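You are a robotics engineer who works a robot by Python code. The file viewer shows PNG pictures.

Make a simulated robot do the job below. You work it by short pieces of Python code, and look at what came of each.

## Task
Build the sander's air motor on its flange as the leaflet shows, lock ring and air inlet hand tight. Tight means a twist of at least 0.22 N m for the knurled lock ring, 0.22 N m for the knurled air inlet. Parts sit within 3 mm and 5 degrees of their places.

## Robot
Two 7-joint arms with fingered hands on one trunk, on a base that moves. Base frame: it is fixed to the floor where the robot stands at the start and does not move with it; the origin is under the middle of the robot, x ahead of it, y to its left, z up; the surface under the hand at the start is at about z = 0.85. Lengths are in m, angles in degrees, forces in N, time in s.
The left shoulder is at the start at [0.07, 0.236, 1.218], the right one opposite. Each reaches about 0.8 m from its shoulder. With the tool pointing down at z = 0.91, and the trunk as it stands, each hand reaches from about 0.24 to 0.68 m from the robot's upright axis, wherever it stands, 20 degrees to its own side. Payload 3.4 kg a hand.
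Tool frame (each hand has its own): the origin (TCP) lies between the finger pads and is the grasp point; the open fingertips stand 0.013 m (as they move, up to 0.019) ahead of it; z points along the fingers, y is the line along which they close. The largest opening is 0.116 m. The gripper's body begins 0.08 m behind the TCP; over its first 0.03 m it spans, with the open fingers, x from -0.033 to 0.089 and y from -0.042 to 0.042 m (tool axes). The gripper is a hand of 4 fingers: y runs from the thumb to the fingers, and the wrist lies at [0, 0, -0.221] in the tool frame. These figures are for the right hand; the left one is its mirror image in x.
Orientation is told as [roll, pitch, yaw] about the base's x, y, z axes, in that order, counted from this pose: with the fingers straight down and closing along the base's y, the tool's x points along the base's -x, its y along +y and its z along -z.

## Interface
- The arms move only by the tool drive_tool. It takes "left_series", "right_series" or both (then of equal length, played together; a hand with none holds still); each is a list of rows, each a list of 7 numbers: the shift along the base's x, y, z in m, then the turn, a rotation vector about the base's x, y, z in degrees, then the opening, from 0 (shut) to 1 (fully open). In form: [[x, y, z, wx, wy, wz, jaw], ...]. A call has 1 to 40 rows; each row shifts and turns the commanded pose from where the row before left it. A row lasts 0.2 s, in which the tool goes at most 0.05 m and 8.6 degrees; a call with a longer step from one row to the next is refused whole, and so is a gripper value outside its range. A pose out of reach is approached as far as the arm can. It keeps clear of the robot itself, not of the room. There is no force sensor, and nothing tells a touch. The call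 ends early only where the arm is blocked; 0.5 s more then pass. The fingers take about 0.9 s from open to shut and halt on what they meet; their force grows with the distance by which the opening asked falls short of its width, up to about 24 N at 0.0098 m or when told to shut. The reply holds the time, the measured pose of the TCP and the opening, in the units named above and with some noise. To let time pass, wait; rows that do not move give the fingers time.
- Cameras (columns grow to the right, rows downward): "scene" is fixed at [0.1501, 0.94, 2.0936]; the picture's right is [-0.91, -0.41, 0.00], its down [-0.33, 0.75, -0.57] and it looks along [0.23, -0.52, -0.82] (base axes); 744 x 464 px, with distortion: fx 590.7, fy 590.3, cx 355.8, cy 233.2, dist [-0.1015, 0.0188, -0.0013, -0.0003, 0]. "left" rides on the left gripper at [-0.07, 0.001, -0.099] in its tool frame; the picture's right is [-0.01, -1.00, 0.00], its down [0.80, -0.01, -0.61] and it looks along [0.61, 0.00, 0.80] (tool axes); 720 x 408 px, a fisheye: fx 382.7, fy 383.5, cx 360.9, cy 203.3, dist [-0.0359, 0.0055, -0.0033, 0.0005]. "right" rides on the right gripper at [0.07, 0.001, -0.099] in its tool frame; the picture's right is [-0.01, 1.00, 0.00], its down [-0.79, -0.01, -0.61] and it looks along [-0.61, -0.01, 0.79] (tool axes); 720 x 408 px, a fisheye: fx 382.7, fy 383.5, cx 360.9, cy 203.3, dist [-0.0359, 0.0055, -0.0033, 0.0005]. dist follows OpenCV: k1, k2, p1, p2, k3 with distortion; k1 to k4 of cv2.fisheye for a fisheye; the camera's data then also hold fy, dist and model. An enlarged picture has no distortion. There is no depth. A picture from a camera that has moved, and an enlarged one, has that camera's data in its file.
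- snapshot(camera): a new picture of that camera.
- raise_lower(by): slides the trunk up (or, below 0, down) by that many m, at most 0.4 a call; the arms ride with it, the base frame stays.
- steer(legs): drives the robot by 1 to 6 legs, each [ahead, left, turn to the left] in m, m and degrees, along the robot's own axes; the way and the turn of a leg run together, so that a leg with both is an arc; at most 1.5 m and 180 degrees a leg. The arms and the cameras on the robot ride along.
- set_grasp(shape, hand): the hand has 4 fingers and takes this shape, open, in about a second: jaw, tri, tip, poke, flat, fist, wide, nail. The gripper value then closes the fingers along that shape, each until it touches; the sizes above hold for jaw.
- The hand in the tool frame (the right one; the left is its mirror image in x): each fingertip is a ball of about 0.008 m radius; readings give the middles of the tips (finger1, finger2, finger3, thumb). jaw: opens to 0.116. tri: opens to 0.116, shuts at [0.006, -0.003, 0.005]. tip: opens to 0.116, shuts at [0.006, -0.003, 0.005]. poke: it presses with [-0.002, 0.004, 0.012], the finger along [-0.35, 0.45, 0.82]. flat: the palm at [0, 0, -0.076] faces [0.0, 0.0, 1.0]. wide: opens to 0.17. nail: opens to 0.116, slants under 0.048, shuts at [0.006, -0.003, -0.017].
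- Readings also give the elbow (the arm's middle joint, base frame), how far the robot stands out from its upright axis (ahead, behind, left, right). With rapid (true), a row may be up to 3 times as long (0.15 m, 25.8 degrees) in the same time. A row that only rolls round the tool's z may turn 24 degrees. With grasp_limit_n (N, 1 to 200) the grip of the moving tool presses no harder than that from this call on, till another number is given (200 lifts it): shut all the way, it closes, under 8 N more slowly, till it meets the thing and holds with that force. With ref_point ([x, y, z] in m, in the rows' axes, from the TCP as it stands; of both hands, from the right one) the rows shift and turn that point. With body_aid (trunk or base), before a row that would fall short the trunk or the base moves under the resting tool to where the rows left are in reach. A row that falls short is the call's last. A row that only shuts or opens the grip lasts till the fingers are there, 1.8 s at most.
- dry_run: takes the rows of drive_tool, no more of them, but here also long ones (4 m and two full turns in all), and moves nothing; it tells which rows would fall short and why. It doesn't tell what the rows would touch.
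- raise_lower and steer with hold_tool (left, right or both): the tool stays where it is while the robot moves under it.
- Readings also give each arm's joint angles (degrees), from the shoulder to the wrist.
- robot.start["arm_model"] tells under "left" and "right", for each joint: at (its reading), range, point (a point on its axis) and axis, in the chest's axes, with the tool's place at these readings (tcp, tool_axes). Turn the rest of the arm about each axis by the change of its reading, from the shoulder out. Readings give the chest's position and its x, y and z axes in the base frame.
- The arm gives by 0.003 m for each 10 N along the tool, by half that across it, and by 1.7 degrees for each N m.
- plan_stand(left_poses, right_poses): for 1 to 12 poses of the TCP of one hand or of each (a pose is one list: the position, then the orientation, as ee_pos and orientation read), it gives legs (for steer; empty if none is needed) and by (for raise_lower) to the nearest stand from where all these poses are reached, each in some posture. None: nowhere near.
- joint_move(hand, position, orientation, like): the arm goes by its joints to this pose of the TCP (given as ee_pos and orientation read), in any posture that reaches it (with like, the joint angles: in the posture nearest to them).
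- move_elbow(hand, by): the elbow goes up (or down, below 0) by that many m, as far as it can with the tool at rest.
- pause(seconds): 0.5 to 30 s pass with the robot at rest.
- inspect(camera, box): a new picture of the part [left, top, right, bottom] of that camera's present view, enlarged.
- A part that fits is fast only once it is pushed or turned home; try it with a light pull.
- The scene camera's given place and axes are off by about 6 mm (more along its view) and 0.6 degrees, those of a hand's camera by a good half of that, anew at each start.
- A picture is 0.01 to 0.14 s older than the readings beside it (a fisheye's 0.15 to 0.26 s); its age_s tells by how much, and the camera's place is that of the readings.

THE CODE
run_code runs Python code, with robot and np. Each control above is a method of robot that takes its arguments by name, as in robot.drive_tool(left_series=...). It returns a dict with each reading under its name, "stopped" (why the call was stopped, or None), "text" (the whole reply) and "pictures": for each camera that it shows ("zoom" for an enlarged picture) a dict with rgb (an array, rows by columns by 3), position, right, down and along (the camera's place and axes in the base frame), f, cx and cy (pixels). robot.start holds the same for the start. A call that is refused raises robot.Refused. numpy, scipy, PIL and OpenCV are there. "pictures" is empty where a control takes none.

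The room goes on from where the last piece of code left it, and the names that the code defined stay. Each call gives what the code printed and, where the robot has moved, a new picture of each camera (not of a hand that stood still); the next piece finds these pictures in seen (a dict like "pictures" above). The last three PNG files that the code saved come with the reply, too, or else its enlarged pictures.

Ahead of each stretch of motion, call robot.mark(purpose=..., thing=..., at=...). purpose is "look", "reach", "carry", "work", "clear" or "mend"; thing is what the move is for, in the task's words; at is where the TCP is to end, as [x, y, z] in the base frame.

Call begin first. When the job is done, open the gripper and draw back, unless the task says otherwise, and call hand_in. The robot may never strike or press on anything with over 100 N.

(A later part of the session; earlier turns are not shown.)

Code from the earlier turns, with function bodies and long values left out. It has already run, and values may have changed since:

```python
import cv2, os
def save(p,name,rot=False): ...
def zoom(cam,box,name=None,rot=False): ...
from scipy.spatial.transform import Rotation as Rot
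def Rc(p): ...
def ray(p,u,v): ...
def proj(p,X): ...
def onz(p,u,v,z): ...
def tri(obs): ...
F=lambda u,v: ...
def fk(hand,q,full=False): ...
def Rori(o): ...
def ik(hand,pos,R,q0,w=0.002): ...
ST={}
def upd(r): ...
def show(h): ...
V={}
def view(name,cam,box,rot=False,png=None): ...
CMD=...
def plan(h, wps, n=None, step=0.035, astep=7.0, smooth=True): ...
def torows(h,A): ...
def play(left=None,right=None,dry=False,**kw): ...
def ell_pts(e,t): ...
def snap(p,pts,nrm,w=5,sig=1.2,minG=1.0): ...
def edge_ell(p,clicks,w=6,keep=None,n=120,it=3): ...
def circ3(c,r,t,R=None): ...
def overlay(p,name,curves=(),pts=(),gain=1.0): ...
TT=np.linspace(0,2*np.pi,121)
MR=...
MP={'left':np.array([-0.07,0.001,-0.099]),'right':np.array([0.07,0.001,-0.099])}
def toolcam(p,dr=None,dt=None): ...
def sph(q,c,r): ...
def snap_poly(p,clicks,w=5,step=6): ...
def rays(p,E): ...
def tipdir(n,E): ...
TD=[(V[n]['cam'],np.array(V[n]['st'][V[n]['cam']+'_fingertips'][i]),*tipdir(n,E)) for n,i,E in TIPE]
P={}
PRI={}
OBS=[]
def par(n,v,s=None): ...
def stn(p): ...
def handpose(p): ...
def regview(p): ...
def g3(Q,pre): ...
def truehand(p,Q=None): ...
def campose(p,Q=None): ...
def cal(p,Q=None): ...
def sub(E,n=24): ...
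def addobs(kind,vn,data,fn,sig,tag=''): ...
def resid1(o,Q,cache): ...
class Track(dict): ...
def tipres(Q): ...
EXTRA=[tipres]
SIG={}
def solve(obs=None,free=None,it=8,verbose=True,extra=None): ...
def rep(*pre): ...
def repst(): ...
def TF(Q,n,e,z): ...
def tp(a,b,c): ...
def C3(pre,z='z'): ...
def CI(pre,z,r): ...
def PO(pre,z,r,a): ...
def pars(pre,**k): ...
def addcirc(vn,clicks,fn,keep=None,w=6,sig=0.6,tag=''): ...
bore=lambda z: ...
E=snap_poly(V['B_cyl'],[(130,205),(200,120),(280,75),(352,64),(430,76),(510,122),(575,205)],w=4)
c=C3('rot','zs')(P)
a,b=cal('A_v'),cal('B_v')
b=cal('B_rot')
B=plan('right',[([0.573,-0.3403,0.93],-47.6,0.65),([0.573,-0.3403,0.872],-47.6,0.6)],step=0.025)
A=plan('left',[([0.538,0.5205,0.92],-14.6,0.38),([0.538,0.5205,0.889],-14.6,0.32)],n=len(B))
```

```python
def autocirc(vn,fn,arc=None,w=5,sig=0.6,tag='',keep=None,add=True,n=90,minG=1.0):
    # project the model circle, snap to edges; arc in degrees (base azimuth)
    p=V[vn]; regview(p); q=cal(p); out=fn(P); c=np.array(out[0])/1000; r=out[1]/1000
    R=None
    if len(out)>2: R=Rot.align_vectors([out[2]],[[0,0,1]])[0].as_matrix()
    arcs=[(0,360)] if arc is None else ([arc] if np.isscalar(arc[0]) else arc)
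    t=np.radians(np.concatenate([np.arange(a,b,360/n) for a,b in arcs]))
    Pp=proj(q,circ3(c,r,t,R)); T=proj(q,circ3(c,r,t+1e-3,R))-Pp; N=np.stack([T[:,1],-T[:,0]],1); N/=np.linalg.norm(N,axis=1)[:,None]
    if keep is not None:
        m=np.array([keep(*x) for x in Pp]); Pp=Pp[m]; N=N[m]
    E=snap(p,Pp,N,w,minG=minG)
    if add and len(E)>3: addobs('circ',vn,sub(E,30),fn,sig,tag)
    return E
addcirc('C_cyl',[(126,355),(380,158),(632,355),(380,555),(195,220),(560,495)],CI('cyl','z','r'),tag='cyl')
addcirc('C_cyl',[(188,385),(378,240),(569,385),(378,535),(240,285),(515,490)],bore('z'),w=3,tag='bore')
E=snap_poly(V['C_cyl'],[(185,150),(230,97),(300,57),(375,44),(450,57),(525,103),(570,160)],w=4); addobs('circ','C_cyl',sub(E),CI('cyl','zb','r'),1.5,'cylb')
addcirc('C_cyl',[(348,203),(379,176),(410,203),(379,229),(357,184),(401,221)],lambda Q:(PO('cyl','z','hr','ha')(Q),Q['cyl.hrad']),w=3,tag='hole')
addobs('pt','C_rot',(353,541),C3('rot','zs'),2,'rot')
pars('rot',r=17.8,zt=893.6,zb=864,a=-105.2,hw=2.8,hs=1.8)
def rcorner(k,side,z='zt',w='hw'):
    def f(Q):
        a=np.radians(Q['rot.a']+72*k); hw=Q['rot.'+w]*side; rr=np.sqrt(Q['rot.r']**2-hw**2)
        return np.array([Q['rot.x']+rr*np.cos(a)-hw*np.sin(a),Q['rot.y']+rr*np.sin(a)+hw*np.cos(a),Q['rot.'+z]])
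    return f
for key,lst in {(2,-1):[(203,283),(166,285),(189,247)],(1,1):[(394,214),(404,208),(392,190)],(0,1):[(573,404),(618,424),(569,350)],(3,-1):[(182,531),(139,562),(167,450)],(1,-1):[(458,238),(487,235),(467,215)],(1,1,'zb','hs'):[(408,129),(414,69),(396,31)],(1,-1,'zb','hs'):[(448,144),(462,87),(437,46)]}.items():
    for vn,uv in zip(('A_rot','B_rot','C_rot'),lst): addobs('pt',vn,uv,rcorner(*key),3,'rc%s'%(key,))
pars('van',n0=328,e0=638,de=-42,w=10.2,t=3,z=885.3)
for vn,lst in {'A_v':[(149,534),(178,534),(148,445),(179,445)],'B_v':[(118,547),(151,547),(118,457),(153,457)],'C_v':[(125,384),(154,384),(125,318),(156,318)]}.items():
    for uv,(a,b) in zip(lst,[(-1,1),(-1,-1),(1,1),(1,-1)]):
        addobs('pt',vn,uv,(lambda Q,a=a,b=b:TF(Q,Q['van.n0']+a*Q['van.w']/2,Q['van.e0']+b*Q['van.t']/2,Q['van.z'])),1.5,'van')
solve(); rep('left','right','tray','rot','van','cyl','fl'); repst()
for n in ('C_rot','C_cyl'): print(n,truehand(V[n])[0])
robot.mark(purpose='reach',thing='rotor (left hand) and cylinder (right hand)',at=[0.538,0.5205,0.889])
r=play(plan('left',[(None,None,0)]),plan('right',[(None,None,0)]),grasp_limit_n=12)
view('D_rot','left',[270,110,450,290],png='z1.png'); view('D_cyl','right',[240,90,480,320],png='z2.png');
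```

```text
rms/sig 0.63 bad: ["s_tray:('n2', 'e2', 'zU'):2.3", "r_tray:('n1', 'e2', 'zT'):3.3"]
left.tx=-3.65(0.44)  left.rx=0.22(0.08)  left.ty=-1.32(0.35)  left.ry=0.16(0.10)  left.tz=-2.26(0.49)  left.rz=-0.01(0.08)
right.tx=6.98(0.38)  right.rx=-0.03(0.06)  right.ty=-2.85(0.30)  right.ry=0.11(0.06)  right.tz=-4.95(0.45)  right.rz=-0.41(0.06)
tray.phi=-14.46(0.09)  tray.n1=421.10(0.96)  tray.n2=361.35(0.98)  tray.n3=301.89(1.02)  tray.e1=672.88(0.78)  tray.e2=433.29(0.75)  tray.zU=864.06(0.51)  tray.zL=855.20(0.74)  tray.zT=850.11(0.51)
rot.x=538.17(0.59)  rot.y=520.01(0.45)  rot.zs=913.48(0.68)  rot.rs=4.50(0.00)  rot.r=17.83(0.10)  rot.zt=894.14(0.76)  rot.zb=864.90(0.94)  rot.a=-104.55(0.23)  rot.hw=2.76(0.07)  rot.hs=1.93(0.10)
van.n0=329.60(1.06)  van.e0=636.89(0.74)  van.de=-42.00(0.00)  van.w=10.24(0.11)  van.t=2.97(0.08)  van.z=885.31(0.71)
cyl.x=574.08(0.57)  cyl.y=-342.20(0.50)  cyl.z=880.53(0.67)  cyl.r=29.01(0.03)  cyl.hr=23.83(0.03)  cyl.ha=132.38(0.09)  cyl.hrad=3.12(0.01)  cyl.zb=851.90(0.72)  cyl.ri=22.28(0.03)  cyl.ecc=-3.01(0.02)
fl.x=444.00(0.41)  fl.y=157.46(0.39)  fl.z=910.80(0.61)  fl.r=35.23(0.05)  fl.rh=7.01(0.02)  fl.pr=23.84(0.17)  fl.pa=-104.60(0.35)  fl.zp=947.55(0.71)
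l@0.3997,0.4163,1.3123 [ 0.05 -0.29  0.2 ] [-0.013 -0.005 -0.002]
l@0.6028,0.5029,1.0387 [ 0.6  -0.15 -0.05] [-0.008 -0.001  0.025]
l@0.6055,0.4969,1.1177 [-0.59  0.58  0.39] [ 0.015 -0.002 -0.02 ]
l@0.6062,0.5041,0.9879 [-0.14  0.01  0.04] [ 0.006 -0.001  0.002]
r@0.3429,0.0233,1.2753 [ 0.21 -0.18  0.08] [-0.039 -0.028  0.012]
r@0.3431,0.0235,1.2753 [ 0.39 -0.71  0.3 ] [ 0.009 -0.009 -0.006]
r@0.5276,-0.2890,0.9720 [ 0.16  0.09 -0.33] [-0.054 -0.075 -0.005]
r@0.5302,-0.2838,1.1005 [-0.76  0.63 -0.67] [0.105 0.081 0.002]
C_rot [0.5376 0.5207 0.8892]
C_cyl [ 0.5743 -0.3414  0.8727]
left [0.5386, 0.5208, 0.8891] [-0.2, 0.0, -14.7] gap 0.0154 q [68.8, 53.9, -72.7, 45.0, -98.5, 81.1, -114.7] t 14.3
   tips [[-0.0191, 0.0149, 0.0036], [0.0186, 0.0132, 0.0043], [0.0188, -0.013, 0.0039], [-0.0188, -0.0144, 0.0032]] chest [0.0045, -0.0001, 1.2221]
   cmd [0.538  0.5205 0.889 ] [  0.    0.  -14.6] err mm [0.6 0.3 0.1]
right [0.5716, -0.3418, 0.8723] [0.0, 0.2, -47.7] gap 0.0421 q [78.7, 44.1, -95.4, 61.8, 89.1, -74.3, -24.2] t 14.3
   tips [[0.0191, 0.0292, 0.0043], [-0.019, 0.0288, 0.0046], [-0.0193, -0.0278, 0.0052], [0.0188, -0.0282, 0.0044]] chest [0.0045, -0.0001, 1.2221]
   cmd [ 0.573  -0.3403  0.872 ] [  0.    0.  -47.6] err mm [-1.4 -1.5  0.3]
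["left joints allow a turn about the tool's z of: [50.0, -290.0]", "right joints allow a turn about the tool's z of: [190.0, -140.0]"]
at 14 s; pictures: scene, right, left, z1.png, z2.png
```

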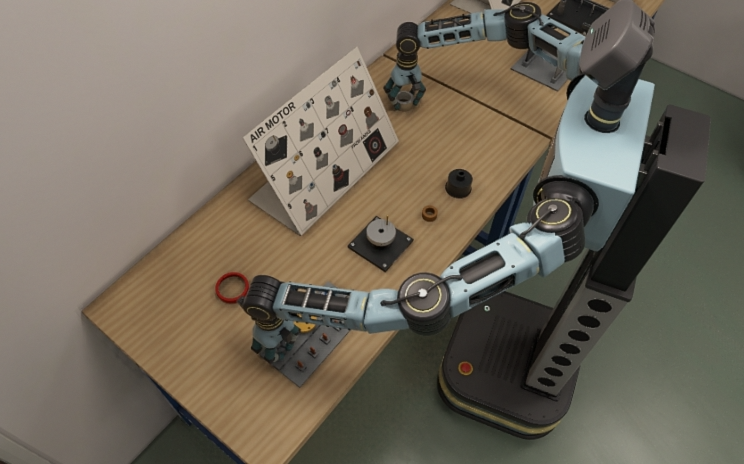

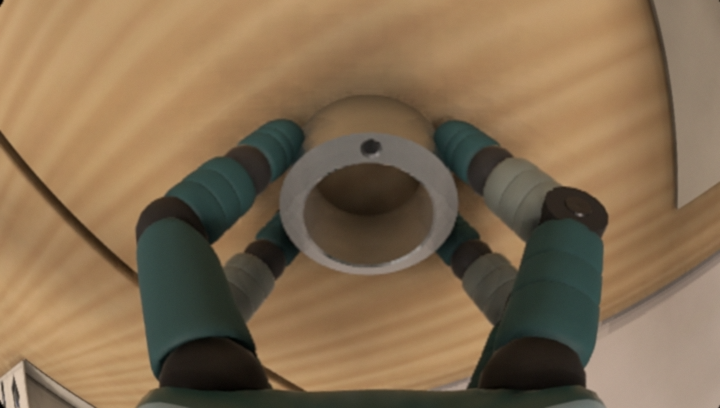

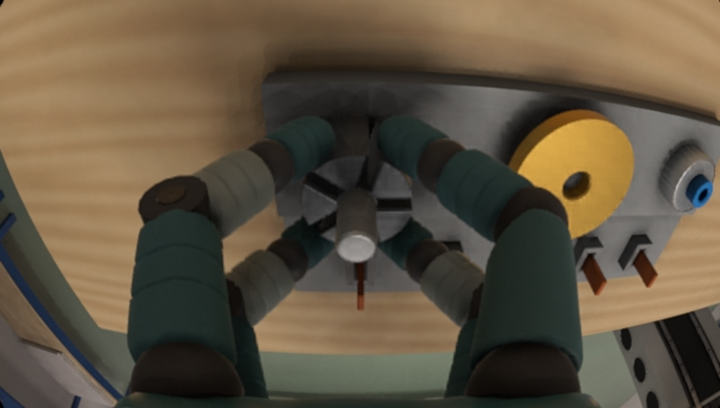

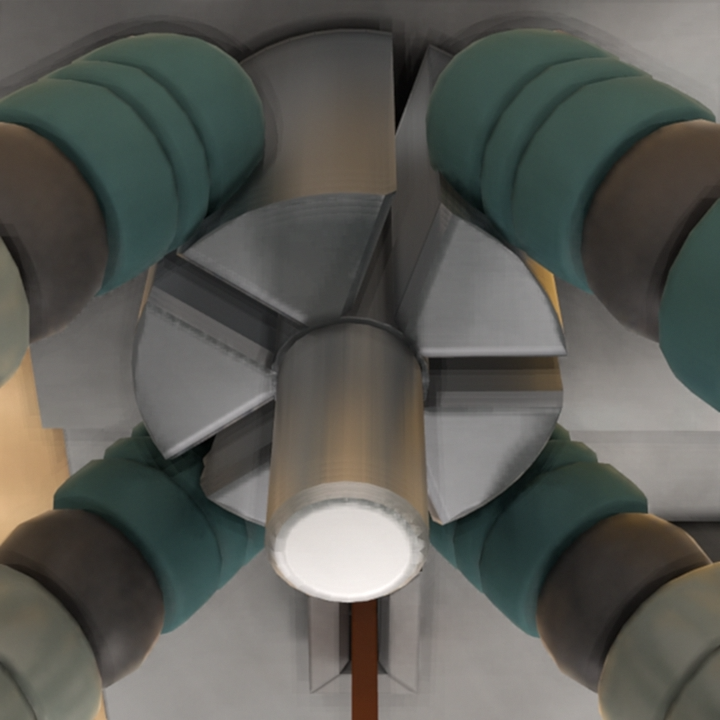

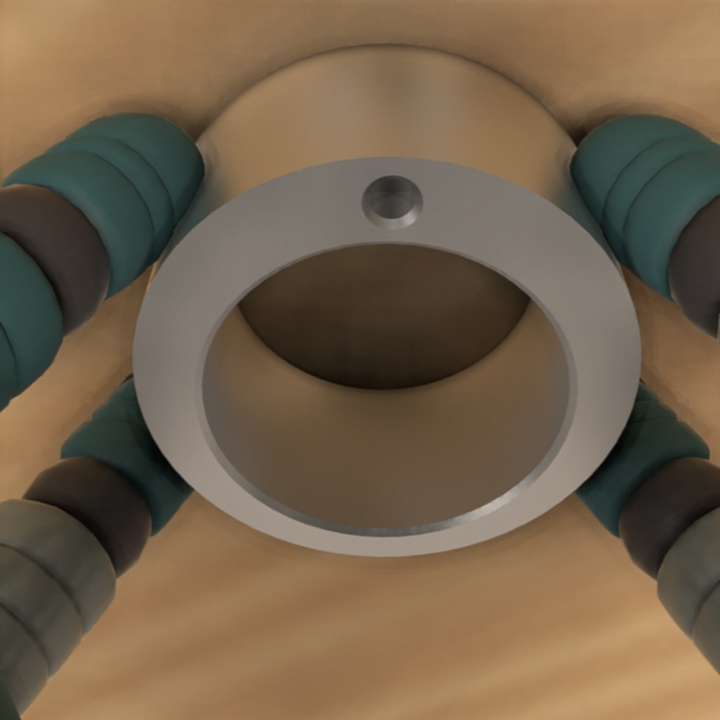

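```python
def cat(h,*segs):
    # segs: (wps, kwargs); chained plans
    keep={k:(v.copy() if hasattr(v,'copy') else v) for k,v in CMD[h].items()}; out=[]
    for wps,kw in segs:
        A=plan(h,wps,**kw); out.append(A); CMD[h]=dict(p=A[-1,:3].copy(),o=A[-1,3:6].copy(),j=A[-1,6])
    CMD[h]=keep; return np.concatenate(out)
def line(h,wps,n):
    # evenly spaced rows, no easing
    c=CMD[h]; a=np.r_[c['p'],c['o'],c['j']]; b=plan(h,wps)[-1]; return np.array([a+(b-a)*(i+1)/n for i in range(n)])
B=cat('right',([([0.573,-0.3403,0.885],)],dict(step=0.008)),([([0.573,-0.3403,0.96],-45),([0.47,-0.27,1.0],0),([0.405,-0.04,1.0],75.4)],dict(step=0.03)))
A=cat('left',([([0.538,0.5205,0.909],)],dict(step=0.009)),([([0.538,0.5205,0.975],),([0.46,0.22,0.99],),([0.444,0.1575,0.976],)],dict(step=0.028)))
print(len(A),len(B)); play(A,B,dry=True)
```

```text
21 24
every row is in reach
at 14 s; pictures: scene
```

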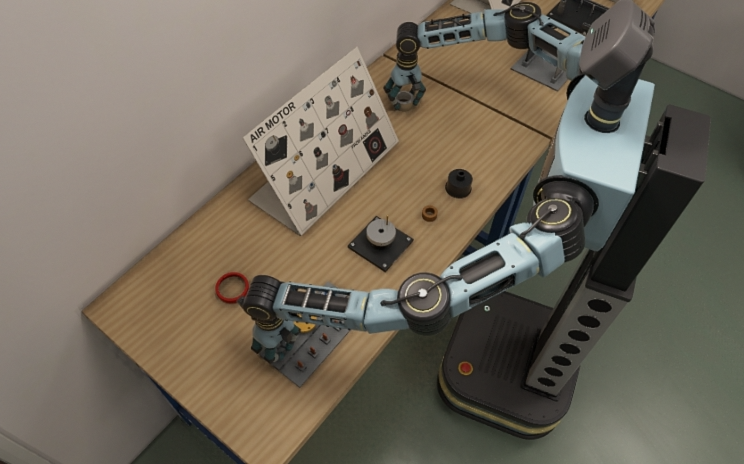

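```python
robot.mark(purpose='carry',thing='rotor',at=[0.444,0.1575,0.976])
r=play(A,B)
view('E_rot','left',[260,70,460,290],png='z1.png'); view('E_S','scene',[325,185,435,255],png='z2.png'); view('E_cyl','right',[240,90,480,390],png='z3.png');
```

```text
left [0.4439, 0.1587, 0.9748] [-0.1, 0.1, -14.7] gap 0.0154 q [73.7, 45.6, -74.6, 110.2, -99.5, 97.1, -42.2] t 20.6
   tips [[-0.0193, 0.0136, 0.0042], [0.0186, 0.0132, 0.0043], [0.0188, -0.013, 0.0039], [-0.0191, -0.0131, 0.0031]] chest [0.0046, 0.0006, 1.2153]
   cmd [0.444  0.1575 0.976 ] [  0.    0.  -14.6] err mm [-0.1  1.2 -1.2]
right [0.4037, -0.0407, 1.0006] [0.3, -0.1, 75.2] gap 0.0415 q [93.0, 27.5, -91.7, 108.6, 92.6, -88.7, -84.1] t 20.6
   tips [[0.0186, 0.0283, 0.0037], [-0.019, 0.0288, 0.0046], [-0.0193, -0.0278, 0.0052], [0.0188, -0.0282, 0.0044]] chest [0.0046, 0.0006, 1.2153]
   cmd [ 0.405 -0.04   1.   ] [ 0.   0.  75.4] err mm [-1.3 -0.7  0.6]
["left joints allow a turn about the tool's z of: [130.0, -220.0]", "right joints allow a turn about the tool's z of: [260.0, -80.0]"]
at 21 s; pictures: scene, right, left, z1.png, z2.png, z3.png
```

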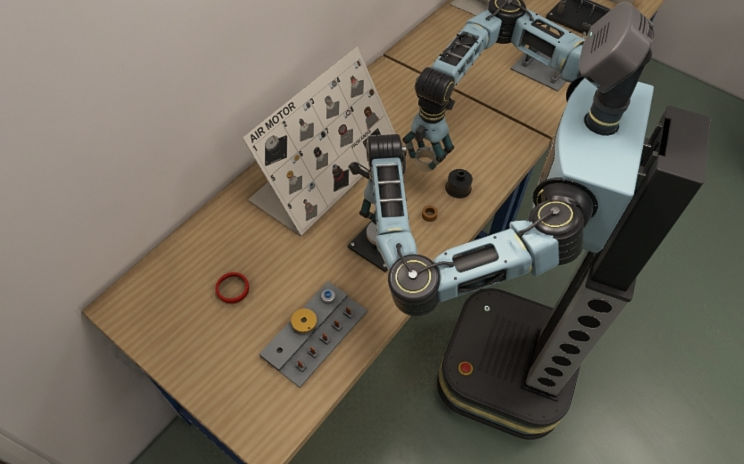

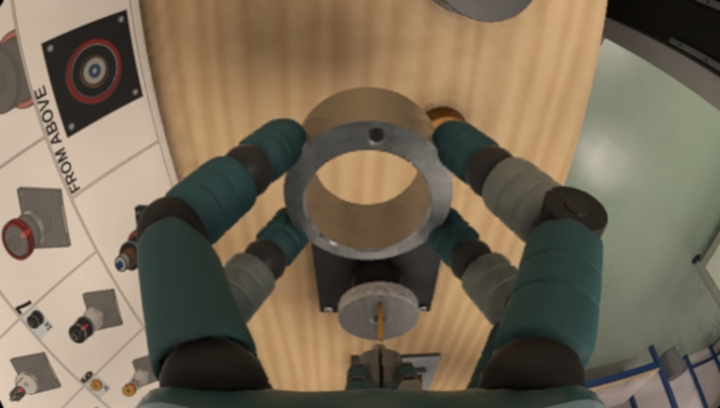

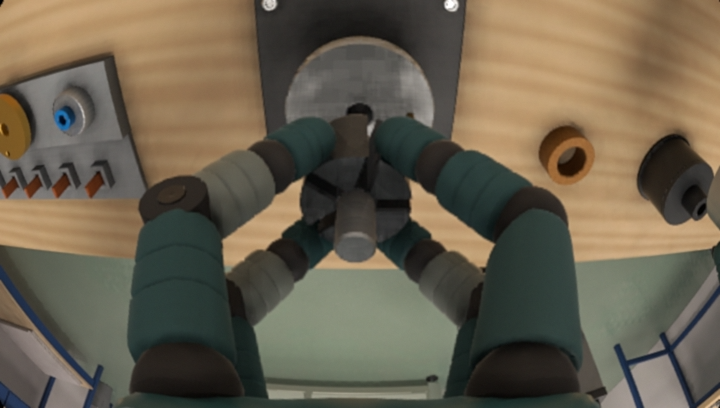

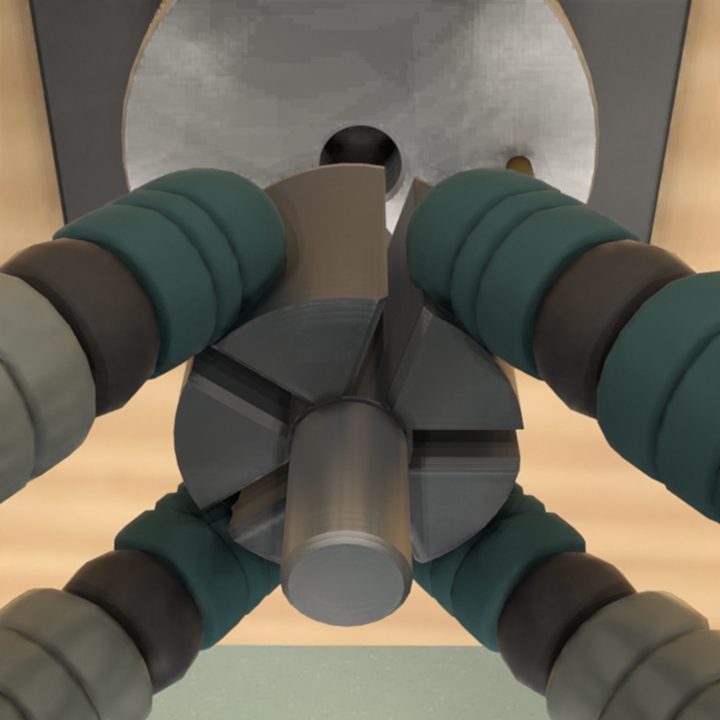

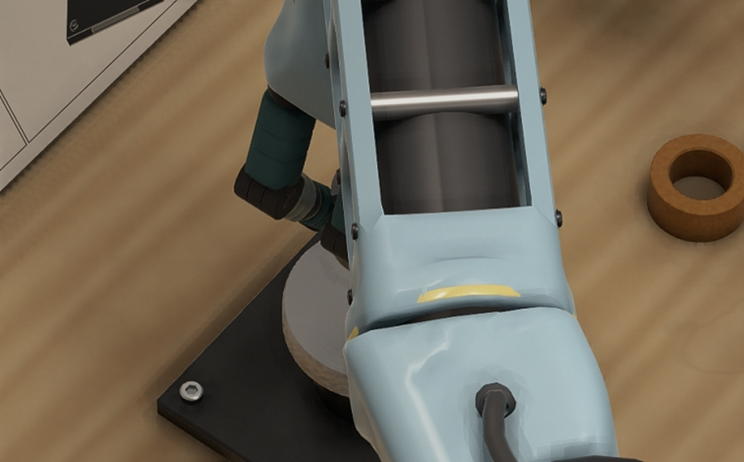

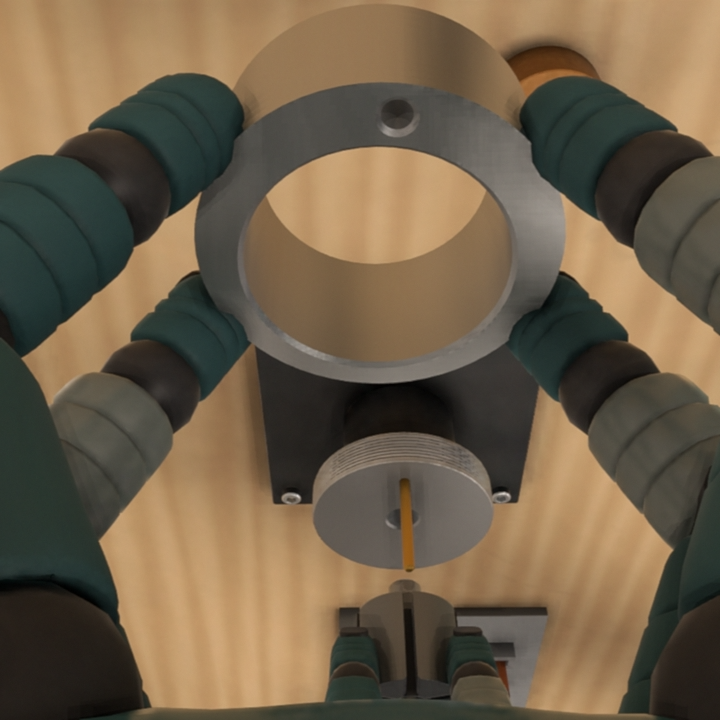

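```python
view('E_cyl2','right',[240,60,480,300],png='z1.png')
def nrm(Q,pre):
    v=np.array([np.tan(np.radians(Q[pre+'.nx'])),np.tan(np.radians(Q[pre+'.ny'])),1]); return v/np.linalg.norm(v)
def body(Q,pre):
    n=nrm(Q,pre); a=np.radians(Q[pre+'.a']); u=np.array([np.cos(a),np.sin(a),0]); u-=n*(u@n); u/=np.linalg.norm(u)
    return np.array([Q[pre+'.x'],Q[pre+'.y'],Q[pre+'.z']]),np.stack([u,np.cross(n,u),n],1)
def BC(pre,loc,r):
    def f(Q):
        c,R=body(Q,pre); return c+R@np.array(loc,float),(Q[r] if isinstance(r,str) else r),R[:,2]
    return f
def BP(pre,loc):
    def f(Q):
        c,R=body(Q,pre); return c+R@np.array(loc,float)
    return f
def setp(pre,**k):
    for n,v in k.items(): P[pre+'.'+n]=float(v)
def mk(kind,vn,data,fn,sig,tag=''):
    regview(V[vn]); return dict(k=kind,v=vn,d=np.array(data,float),fn=fn,s=sig,tag=tag)
def intool(vn,X):
    t,R=truehand(V[vn]); return R.T@(np.array(X)-t*1000)
vn='E_cyl'; setp('hc',x=405,y=-40,z=1000,nx=0,ny=0,a=250)
ob=[mk('circ',vn,sub(snap_poly(V[vn],[(250,128),(310,92),(380,82),(450,94),(515,130)],w=4)),BC('hc',(0,0,0),29),.6,'top'),
    mk('circ',vn,sub(snap_poly(V[vn],[(255,343),(315,373),(380,383),(445,373),(503,345)],w=4)),BC('hc',(0,0,0),29),.6,'top2'),
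    mk('circ',vn,sub(snap_poly(V[vn],[(245,68),(305,18),(378,3),(450,20),(500,55)],w=4)),BC('hc',(0,0,-29.5),29),1,'bot'),
    mk('pt',vn,(398,117),BP('hc',(23.8,0,0)),1)]
solve(ob,['hc.']); rep('hc'); print(intool(vn,body(P,'hc')[0]))
print('before',intool('C_cyl',C3('cyl')(P)))
```

```text
rms/sig 0.26 bad: []
hc.x=404.79(0.03)  hc.y=-40.69(0.04)  hc.z=1002.21(0.07)  hc.nx=0.17(0.10)  hc.ny=-0.15(0.07)  hc.a=249.42(0.35)
[-0.1236  0.205  -0.4121]
before [-0.4967 -0.6942 -7.7871]
at 21 s; pictures: z1.png
```

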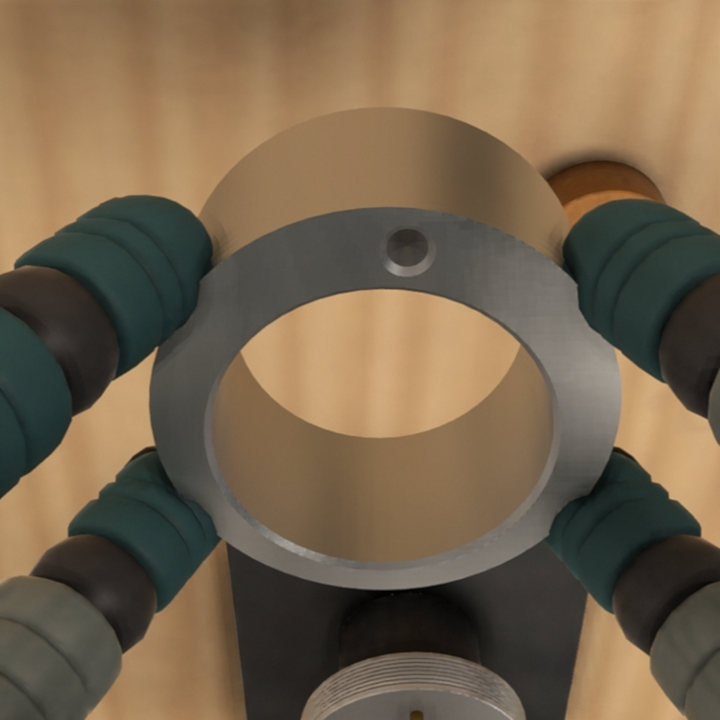

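```python
r=upd(robot.pause(seconds=0.5))
view('F_cyl2','right',[240,60,480,300]); view('F_rot','left',[260,70,460,290],png='z1.png')
def shift(a,b,box):
    x0,y0,x1,y1=box; A=cv2.cvtColor(V[a]['rgb'],cv2.COLOR_RGB2GRAY).astype(np.float32)[y0:y1,x0:x1]; B=cv2.cvtColor(V[b]['rgb'],cv2.COLOR_RGB2GRAY).astype(np.float32)[y0:y1,x0:x1]
    W=np.eye(2,3,dtype=np.float32); cc,W=cv2.findTransformECC(A,B,W,cv2.MOTION_TRANSLATION,(3,100,1e-6),None,5); return W[:,2].round(2),round(cc,3)
print(ST['time'],'cyl',shift('E_cyl2','F_cyl2',(340,190,480,310)),'rot',shift('E_rot','F_rot',(270,400,430,640)))
view('F_side','right',[335,275,425,395],png='z2.png'); view('F_fl','left',[270,25,450,150],png='z3.png')
```

```text
21.1 cyl (array([0.02, 0.02], dtype=float32), 1.0) rot (array([-0.79, -0.37], dtype=float32), 0.999)
at 21 s; pictures: scene, z1.png, z2.png, z3.png
```

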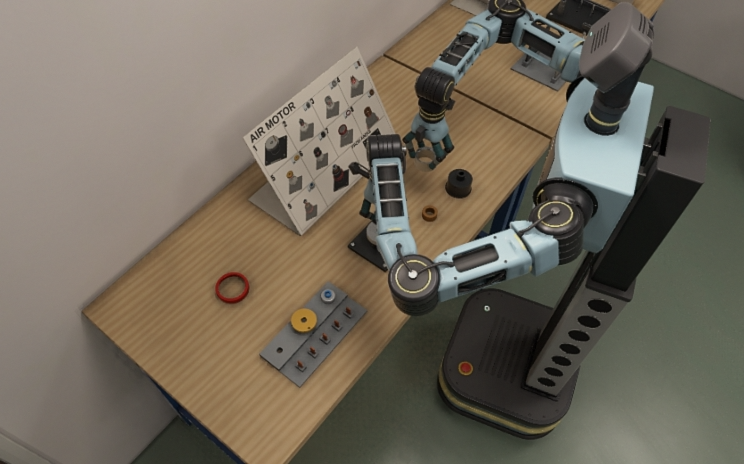

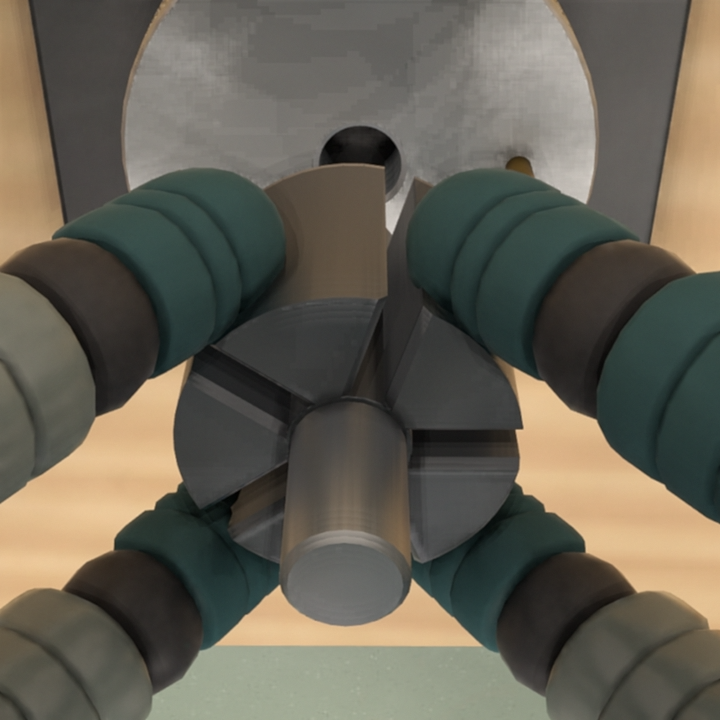

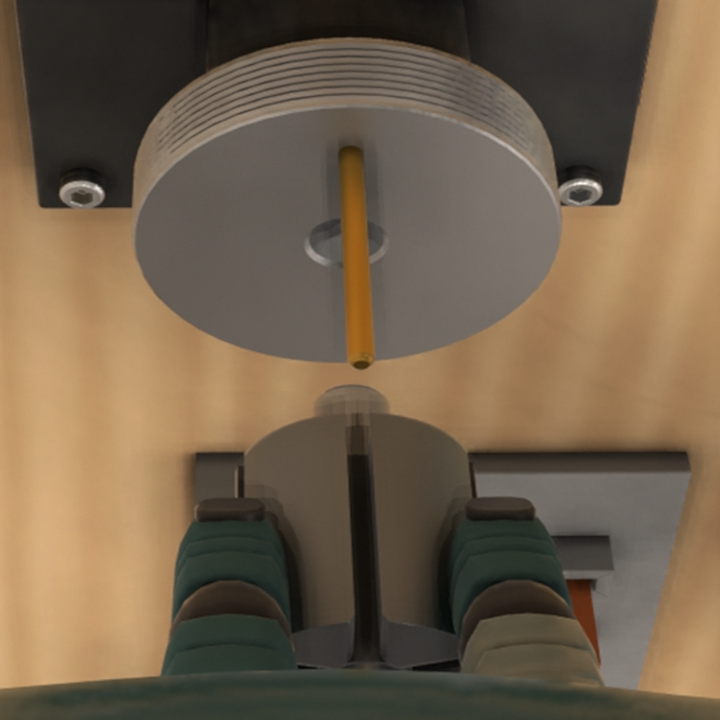

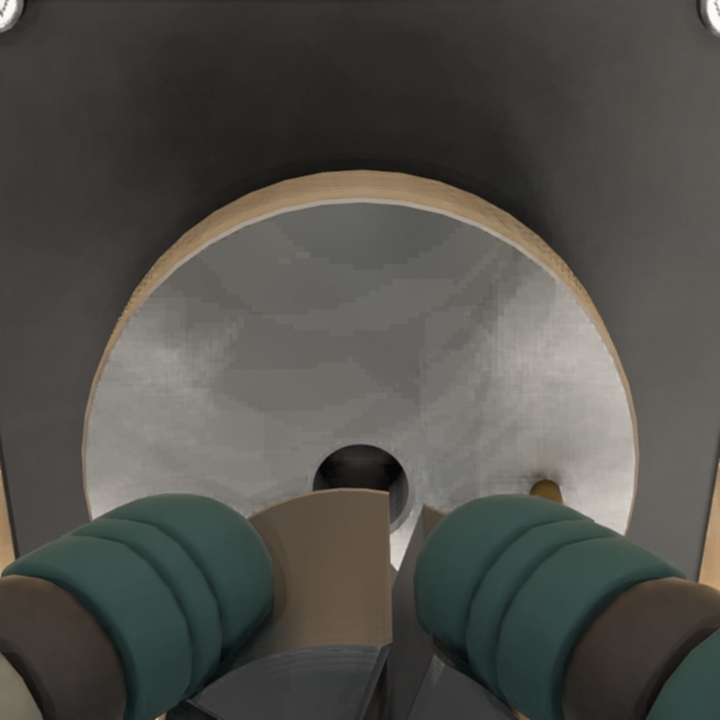

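```python
def autosil(vn,fn,z0,z1,w=4,n=12,sides=(1,-1)):
    p=V[vn]; regview(p); q=cal(p); c,r,nz=fn(P); c=np.array(c); t=q['position']*1000; out=[]
    d=c-t; d-=nz*(d@nz); D=np.linalg.norm(d); d/=D; s=np.cross(nz,d)
    for sg in sides:
        off=-d*r*r/D+sg*s*r*np.sqrt(1-(r/D)**2)
        X=np.array([c+off+nz*z for z in np.linspace(z0,z1,n)])/1000; Pp=proj(q,X); T=Pp[-1]-Pp[0]; N=np.array([T[1],-T[0]])/np.linalg.norm(T)
        E=snap(p,Pp,np.tile(N,(n,1)),w)
        if len(E): out.append(E)
    return np.concatenate(out)
# flange
Ea=autocirc('F_fl',CI('fl','z','r'),arc=(-105,70),w=10,add=False)
Eb=addcirc('F_side',[(135,235),(350,107),(561,235),(350,363),(195,147),(500,325)],CI('fl','z','r'),w=3,keep=lambda u,v:not(335<u<385 and v>300),tag='fl')
Ea=snap_poly(V['F_fl'],[(87,480),(97,385),(145,295),(240,226),(360,202),(480,228),(575,300),(624,390),(634,480)],w=3); addobs('circ','F_fl',sub(Ea),CI('fl','z','r'),.7,'fl')
Eh=snap_poly(V['F_fl'],[(313,485),(325,458),(362,444),(398,458),(413,490),(405,520)],w=3); addobs('circ','F_fl',sub(Eh,10),CI('fl','z','rh'),.7,'flh')
addobs('pt','F_side',(361,362),PO('fl','zp','pr','pa'),1.5,'pin')
par('fl.rp',2.0)
pinax=lambda Q:(PO('fl','z','pr','pa')(Q),Q['fl.rp'],np.array([0,0,1.]))
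addobs('sil','F_side',np.r_[snap_poly(V['F_side'],[(339,165),(343,260),(347,345)],w=3,step=20),snap_poly(V['F_side'],[(364,165),(370,260),(375,345)],w=3,step=20)],pinax,.7,'pins')
PRI.pop('fl.r')
# rotor
UP=np.array([0,0,1.])
par('rot.rsh',6); P['rot.rs']=4.9
addobs('sil','C_rot',autosil('C_rot',lambda Q:(C3('rot','zt')(Q),Q['rot.rsh'],UP),6,17),lambda Q:(C3('rot','zt')(Q),Q['rot.rsh'],UP),1,'shaft')
E1=autocirc('C_rot',CI('rot','zb','r'),arc=(-24,28),w=6,tag='rb',sig=1); E2=autocirc('B_rot',CI('rot','zb','r'),arc=(-24,28),w=6,tag='rb',sig=1)
par('rot.zc',912.5)
E3=autocirc('C_rot',CI('rot','zc','rsh'),arc=(95,235),w=5,tag='rc',sig=1); autocirc('B_rot',CI('rot','zc','rsh'),arc=(95,235),w=5,tag='rc',sig=1); autocirc('A_rot',CI('rot','zc','rsh'),arc=(95,235),w=5,tag='rc',sig=1)
solve(); rep('left','right','rot','fl'); repst()
H=lambda k:P['rot.'+k]-P['rot.zb']
setp('hr',x=444,y=157.5,z=950.5,nx=0,ny=0,a=-105)
def rc_loc(k,side,z='zt',w='hw'):
    a=np.radians(72*k); hw=P['rot.'+w]*side; rr=np.sqrt(P['rot.r']**2-hw**2); return (rr*np.cos(a)-hw*np.sin(a),rr*np.sin(a)+hw*np.cos(a),H(z))
vn='F_rot'
ob=[mk('pt',vn,uv,BP('hr',rc_loc(*k)),2.5,str(k)) for k,uv in [((1,1),(381,299)),((0,1),(522,428)),((3,-1),(195,510)),((1,1,'zb','hs'),(384,166)),((1,-1,'zb','hs'),(417,180))]]
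ob.append(mk('pt',vn,(345,580),BP('hr',(0,0,H('zs'))),3))
solve(ob,['hr.']); rep('hr')
ob.append(mk('sil',vn,autosil(vn,BC('hr',(0,0,H('zt')),'rot.rsh'),6,17,w=6),BC('hr',(0,0,H('zt')),'rot.rsh'),1,'sh'))
Ec=autocirc(vn,BC('hr',(0,0,0),'rot.r'),arc=(-22,20),add=False,w=6); ob.append(mk('circ',vn,Ec,BC('hr',(0,0,0),'rot.r'),1,'rb'))
Ed=autocirc(vn,BC('hr',(0,0,H('zc')),'rot.rsh'),arc=(95,235),add=False,w=6); ob.append(mk('circ',vn,Ed,BC('hr',(0,0,H('zc')),'rot.rsh'),1,'rc'))
solve(ob,['hr.']); rep('hr'); c,R=body(P,'hr'); print('stub',c-R[:,2]*12,'hand',truehand(V[vn])[0],intool(vn,c))
cv=[circ3((c+R[:,2]*z)/1000,r/1000,TT,R) for z,r in ((0,17.8),(-12,5),(-11,6),(H('zt'),17.8),(H('zc'),6))]+[circ3(C3('fl')(P)/1000,r/1000,TT) for r in (P['fl.r'],7)]
overlay(cal(vn),'z1.png',cv,[Ec,Ed],1.4); overlay(cal('F_side'),'z2.png',cv,gain=1.4); overlay(cal('C_rot'),'z3.png',[],[E1,E3],1.3)
```

```text
rms/sig 1.00 bad: ["s_tray:('n2', 'e2', 'zU'):2.3", "r_tray:('n1', 'e2', 'zT'):3.3", 'F_fl:flh:2.7', 'B_rot:rb:1.7', 'B_rot:rc:2.6', 'A_rot:rc:1.9']
left.tx=-3.42(0.41)  left.rx=0.33(0.08)  left.ty=-1.23(0.32)  left.ry=0.16(0.08)  left.tz=-2.29(0.45)  left.rz=0.03(0.08)
right.tx=7.26(0.34)  right.rx=-0.05(0.05)  right.ty=-2.91(0.28)  right.ry=0.09(0.05)  right.tz=-5.24(0.43)  right.rz=-0.41(0.06)
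rot.x=538.58(0.53)  rot.y=520.06(0.44)  rot.zs=913.86(0.59)  rot.rs=4.90(0.00)  rot.r=17.76(0.07)  rot.zt=894.63(0.64)  rot.zb=864.85(0.73)  rot.a=-104.77(0.21)  rot.hw=2.73(0.07)  rot.hs=1.94(0.10)  rot.rsh=5.89(0.02)  rot.zc=913.17(0.58)
fl.x=443.92(0.35)  fl.y=157.35(0.33)  fl.z=910.58(0.51)  fl.r=35.28(0.05)  fl.rh=6.97(0.02)  fl.pr=23.86(0.16)  fl.pa=-104.75(0.13)  fl.zp=947.31(0.54)  fl.rp=1.93(0.03)
l@0.3997,0.4163,1.3123 [-0.31 -0.19  0.09] [-0.008  0.005 -0.009]
l@0.5122,0.1413,1.0738 [0.85 0.44 0.11] [-0.01  -0.033  0.   ]
l@0.6028,0.5029,1.0387 [ 0.59 -0.06 -0.14] [-0.034  0.026  0.047]
l@0.6055,0.4969,1.1177 [-0.72  0.64  0.42] [ 0.027  0.005 -0.021]
l@0.6062,0.5041,0.9879 [-0.19 -0.03 -0.2 ] [ 0.022 -0.013 -0.014]
r@0.3429,0.0233,1.2753 [ 0.15 -0.18 -0.13] [-0.03  -0.027  0.011]
r@0.3431,0.0235,1.2753 [ 0.26 -0.78  0.27] [ 0.009 -0.009 -0.007]
r@0.3865,-0.1090,1.1004 [ 0.06 -0.22  0.53] [ 0.005 -0.022  0.002]
r@0.3866,-0.1090,1.1004 [0. 0. 0.] [0. 0. 0.]
r@0.5276,-0.2890,0.9720 [ 0.07 -0.11 -0.3 ] [-0.047 -0.075 -0.005]
r@0.5302,-0.2838,1.1005 [-0.85  0.48 -0.65] [0.109 0.081 0.002]
rms/sig 0.49 bad: []
hr.x=445.51(0.40)  hr.y=158.34(0.26)  hr.z=951.96(0.72)  hr.nx=0.67(0.59)  hr.ny=0.09(0.44)  hr.a=-105.23(0.60)
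rms/sig 0.80 bad: []
hr.x=445.63(0.08)  hr.y=157.89(0.13)  hr.z=952.16(0.23)  hr.nx=0.27(0.23)  hr.ny=0.73(0.19)  hr.a=-104.45(0.47)
stub [445.5735 157.7413 940.1624] hand [0.4445 0.1583 0.9753] [-1.2988 -0.0426 23.1087]
at 21 s; pictures: z1.png, z2.png, z3.png
```

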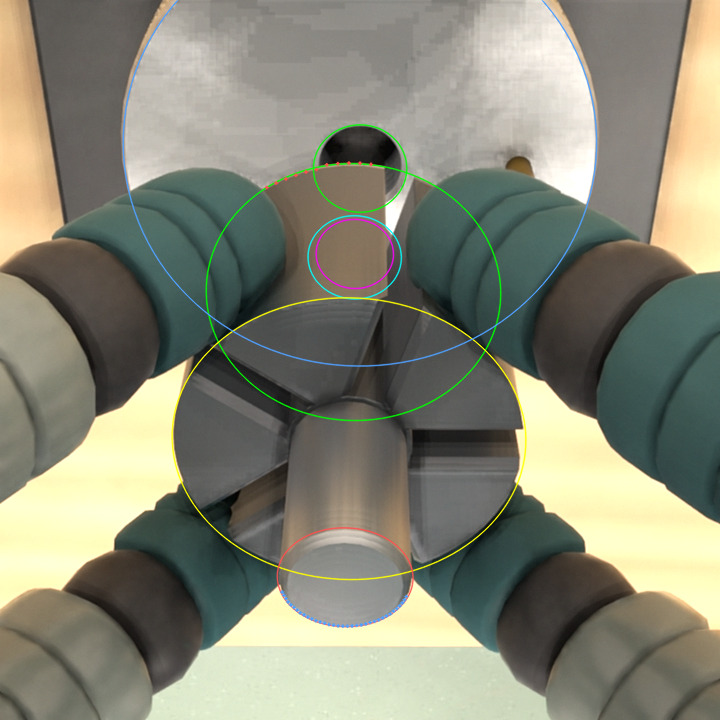

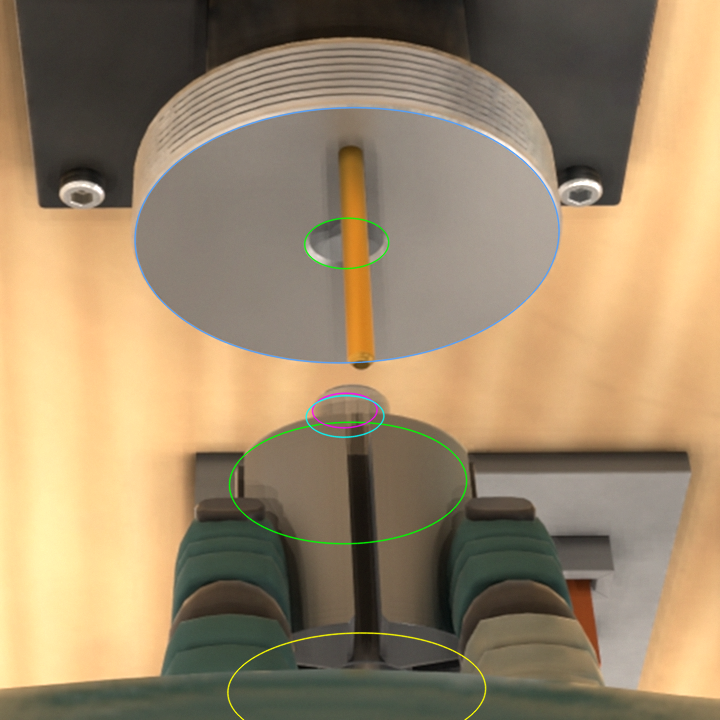

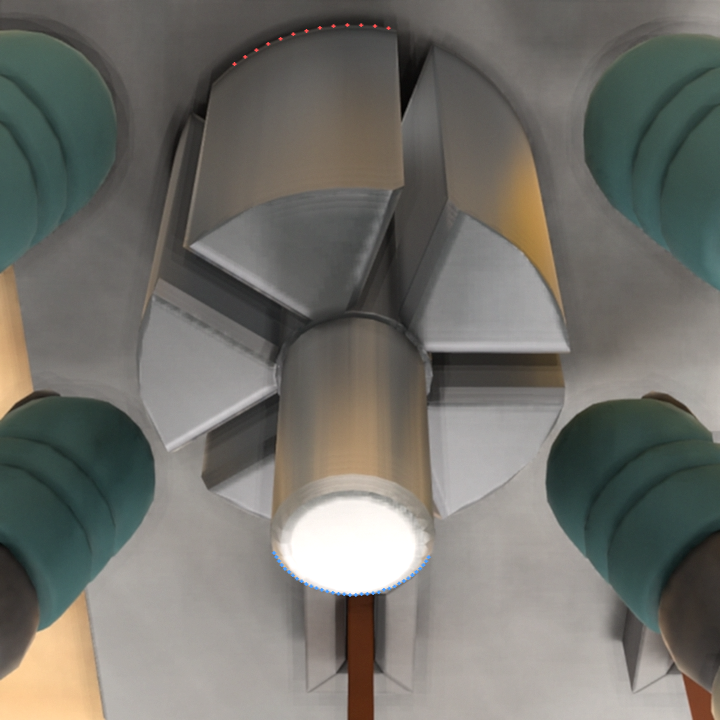

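```python
OBS[:]=[o for o in OBS if not(o['v']=='F_fl' and o['tag']=='flh')]
for o in OBS:
    if o['tag']=='rc' and o['k']=='circ': o['s']=3
Es=snap_poly(V['F_side'],[(246,455),(275,432),(315,417)],w=3); Es2=snap_poly(V['F_side'],[(395,415),(435,428),(467,452)],w=3)
Et=snap_poly(V['F_side'],[(322,393),(337,386),(352,384),(368,386),(382,393)],w=3)
ob2=[o for o in ob if o['tag']!='rc']+[mk('circ','F_side',np.r_[Es,Es2],BC('hr',(0,0,0),'rot.r'),.7,'sb')]
solve(OBS+ob2); rep('hr','fl','left','right'); repst(); c,R=body(P,'hr'); print('stub',c-R[:,2]*12-C3('fl')(P),'hand',truehand(V[vn])[0],intool(vn,c))
cv=[circ3((c+R[:,2]*z)/1000,r/1000,TT,R) for z,r in ((0,17.8),(-12,5),(-11,5.9),(H('zt'),17.8),(H('zc'),5.9))]+[circ3(C3('fl')(P)/1000,r/1000,TT) for r in (P['fl.r'],7)]
overlay(cal(vn),'z1.png',cv,[],1.4); overlay(cal('F_side'),'z2.png',cv,[Es,Es2,Et],gain=1.4)
```

```text
rms/sig 0.70 bad: ["s_tray:('n2', 'e2', 'zU'):2.4", "r_tray:('n1', 'e2', 'zT'):3.3", 'C_rot:rc(1, -1):4.8', 'B_rot:rb:1.7', 'F_rot:(3, -1):5.2']
hr.x=444.80(0.36)  hr.y=158.21(0.35)  hr.z=950.55(0.49)  hr.nx=-0.35(0.25)  hr.ny=0.66(0.21)  hr.a=-104.92(0.50)
fl.x=443.94(0.35)  fl.y=157.31(0.33)  fl.z=910.49(0.50)  fl.r=35.24(0.05)  fl.rh=7.02(0.02)  fl.pr=23.85(0.16)  fl.pa=-104.69(0.13)  fl.zp=947.19(0.53)  fl.rp=1.92(0.03)
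left.tx=-3.50(0.40)  left.rx=0.33(0.07)  left.ty=-1.28(0.32)  left.ry=0.14(0.08)  left.tz=-2.48(0.44)  left.rz=0.03(0.08)
right.tx=7.10(0.33)  right.rx=-0.03(0.05)  right.ty=-2.96(0.28)  right.ry=0.10(0.05)  right.tz=-5.04(0.43)  right.rz=-0.40(0.06)
l@0.3997,0.4163,1.3123 [-0.36 -0.14  0.05] [-0.006  0.007 -0.01 ]
l@0.5122,0.1413,1.0738 [0.8  0.42 0.48] [ 0.004 -0.04   0.001]
l@0.6028,0.5029,1.0387 [ 0.55 -0.15 -0.18] [-0.036  0.017  0.029]
l@0.6055,0.4969,1.1177 [-0.8   0.6   0.47] [ 0.022 -0.001 -0.008]
l@0.6062,0.5041,0.9879 [-0.08 -0.1  -0.26] [ 0.013  0.007 -0.009]
r@0.3429,0.0233,1.2753 [ 0.12 -0.27 -0.05] [-0.035 -0.029  0.014]
r@0.3431,0.0235,1.2753 [ 0.34 -0.74  0.01] [ 0.004 -0.008 -0.007]
r@0.3865,-0.1090,1.1004 [ 0.16 -0.1   0.54] [ 0.003 -0.001 -0.002]
r@0.3866,-0.1090,1.1004 [0. 0. 0.] [0. 0. 0.]
r@0.5276,-0.2890,0.9720 [ 0.05 -0.04 -0.37] [-0.053 -0.074 -0.006]
r@0.5302,-0.2838,1.1005 [-0.87  0.5  -0.72] [0.105 0.083 0.002]
stub [ 0.9305  0.7615 28.0617] hand [0.4445 0.1583 0.9756] [-0.4706  0.0883 25.0971]
at 21 s; pictures: z1.png, z2.png
```

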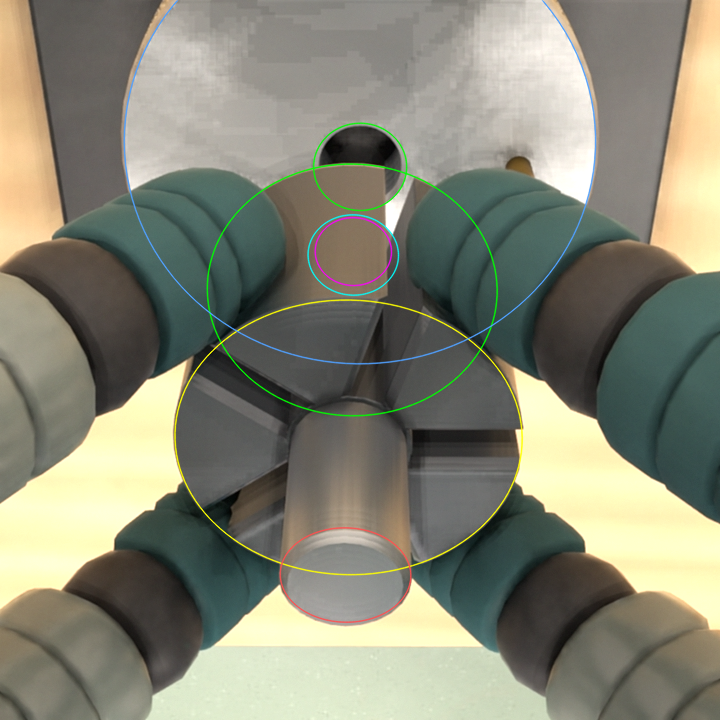

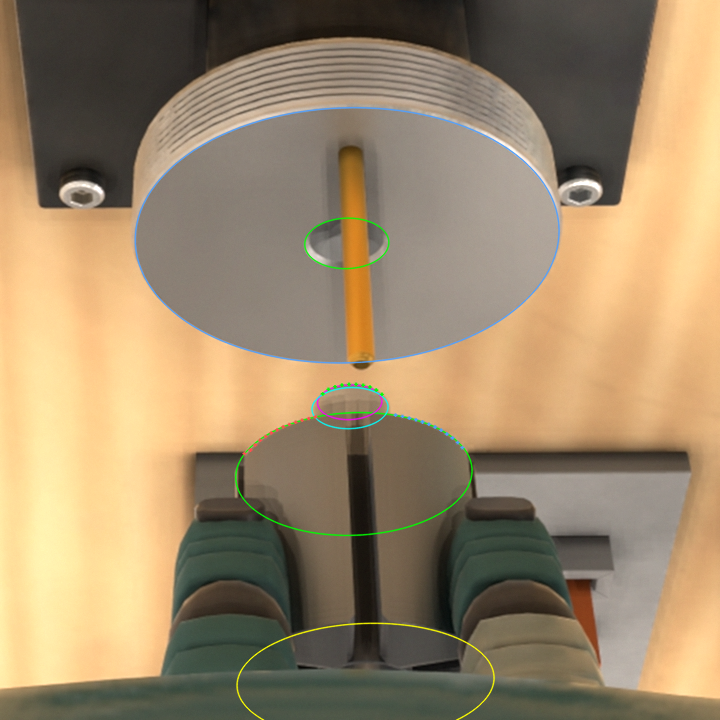

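```python
p0=CMD['left']['p']+np.array([-0.0009,-0.0008,0])
A=cat('left',([(p0+[0,0,-0.024],)],dict(step=0.009)),([(p0+[0,0,-0.0395],)],dict(step=0.004)))
robot.mark(purpose='carry',thing='rotor',at=list(p0+[0,0,-0.0395]))
r=play(A)
view('G_rot','left',[260,70,460,290],png='z1.png'); view('G_side','right',[335,275,425,395],png='z2.png'); print(shift('F_rot','G_rot',(270,400,430,640)))
```

```text
left [0.4427, 0.1576, 0.9361] [-0.1, 0.1, -14.7] gap 0.0154 q [70.1, 45.4, -77.1, 109.2, -103.6, 93.0, -42.8] t 23.6
   tips [[-0.0193, 0.0136, 0.0042], [0.0186, 0.0132, 0.0043], [0.0188, -0.013, 0.0039], [-0.0191, -0.0131, 0.0031]] chest [0.0044, 0.0006, 1.2153]
   cmd [0.4431 0.1567 0.9365] [  0.    0.  -14.6] err mm [-0.4  0.9 -0.4]
["left joints allow a turn about the tool's z of: [130.0, -220.0]"]
(array([-0.43,  0.09], dtype=float32), 0.989)
at 24 s; pictures: scene, left, z1.png, z2.png
```

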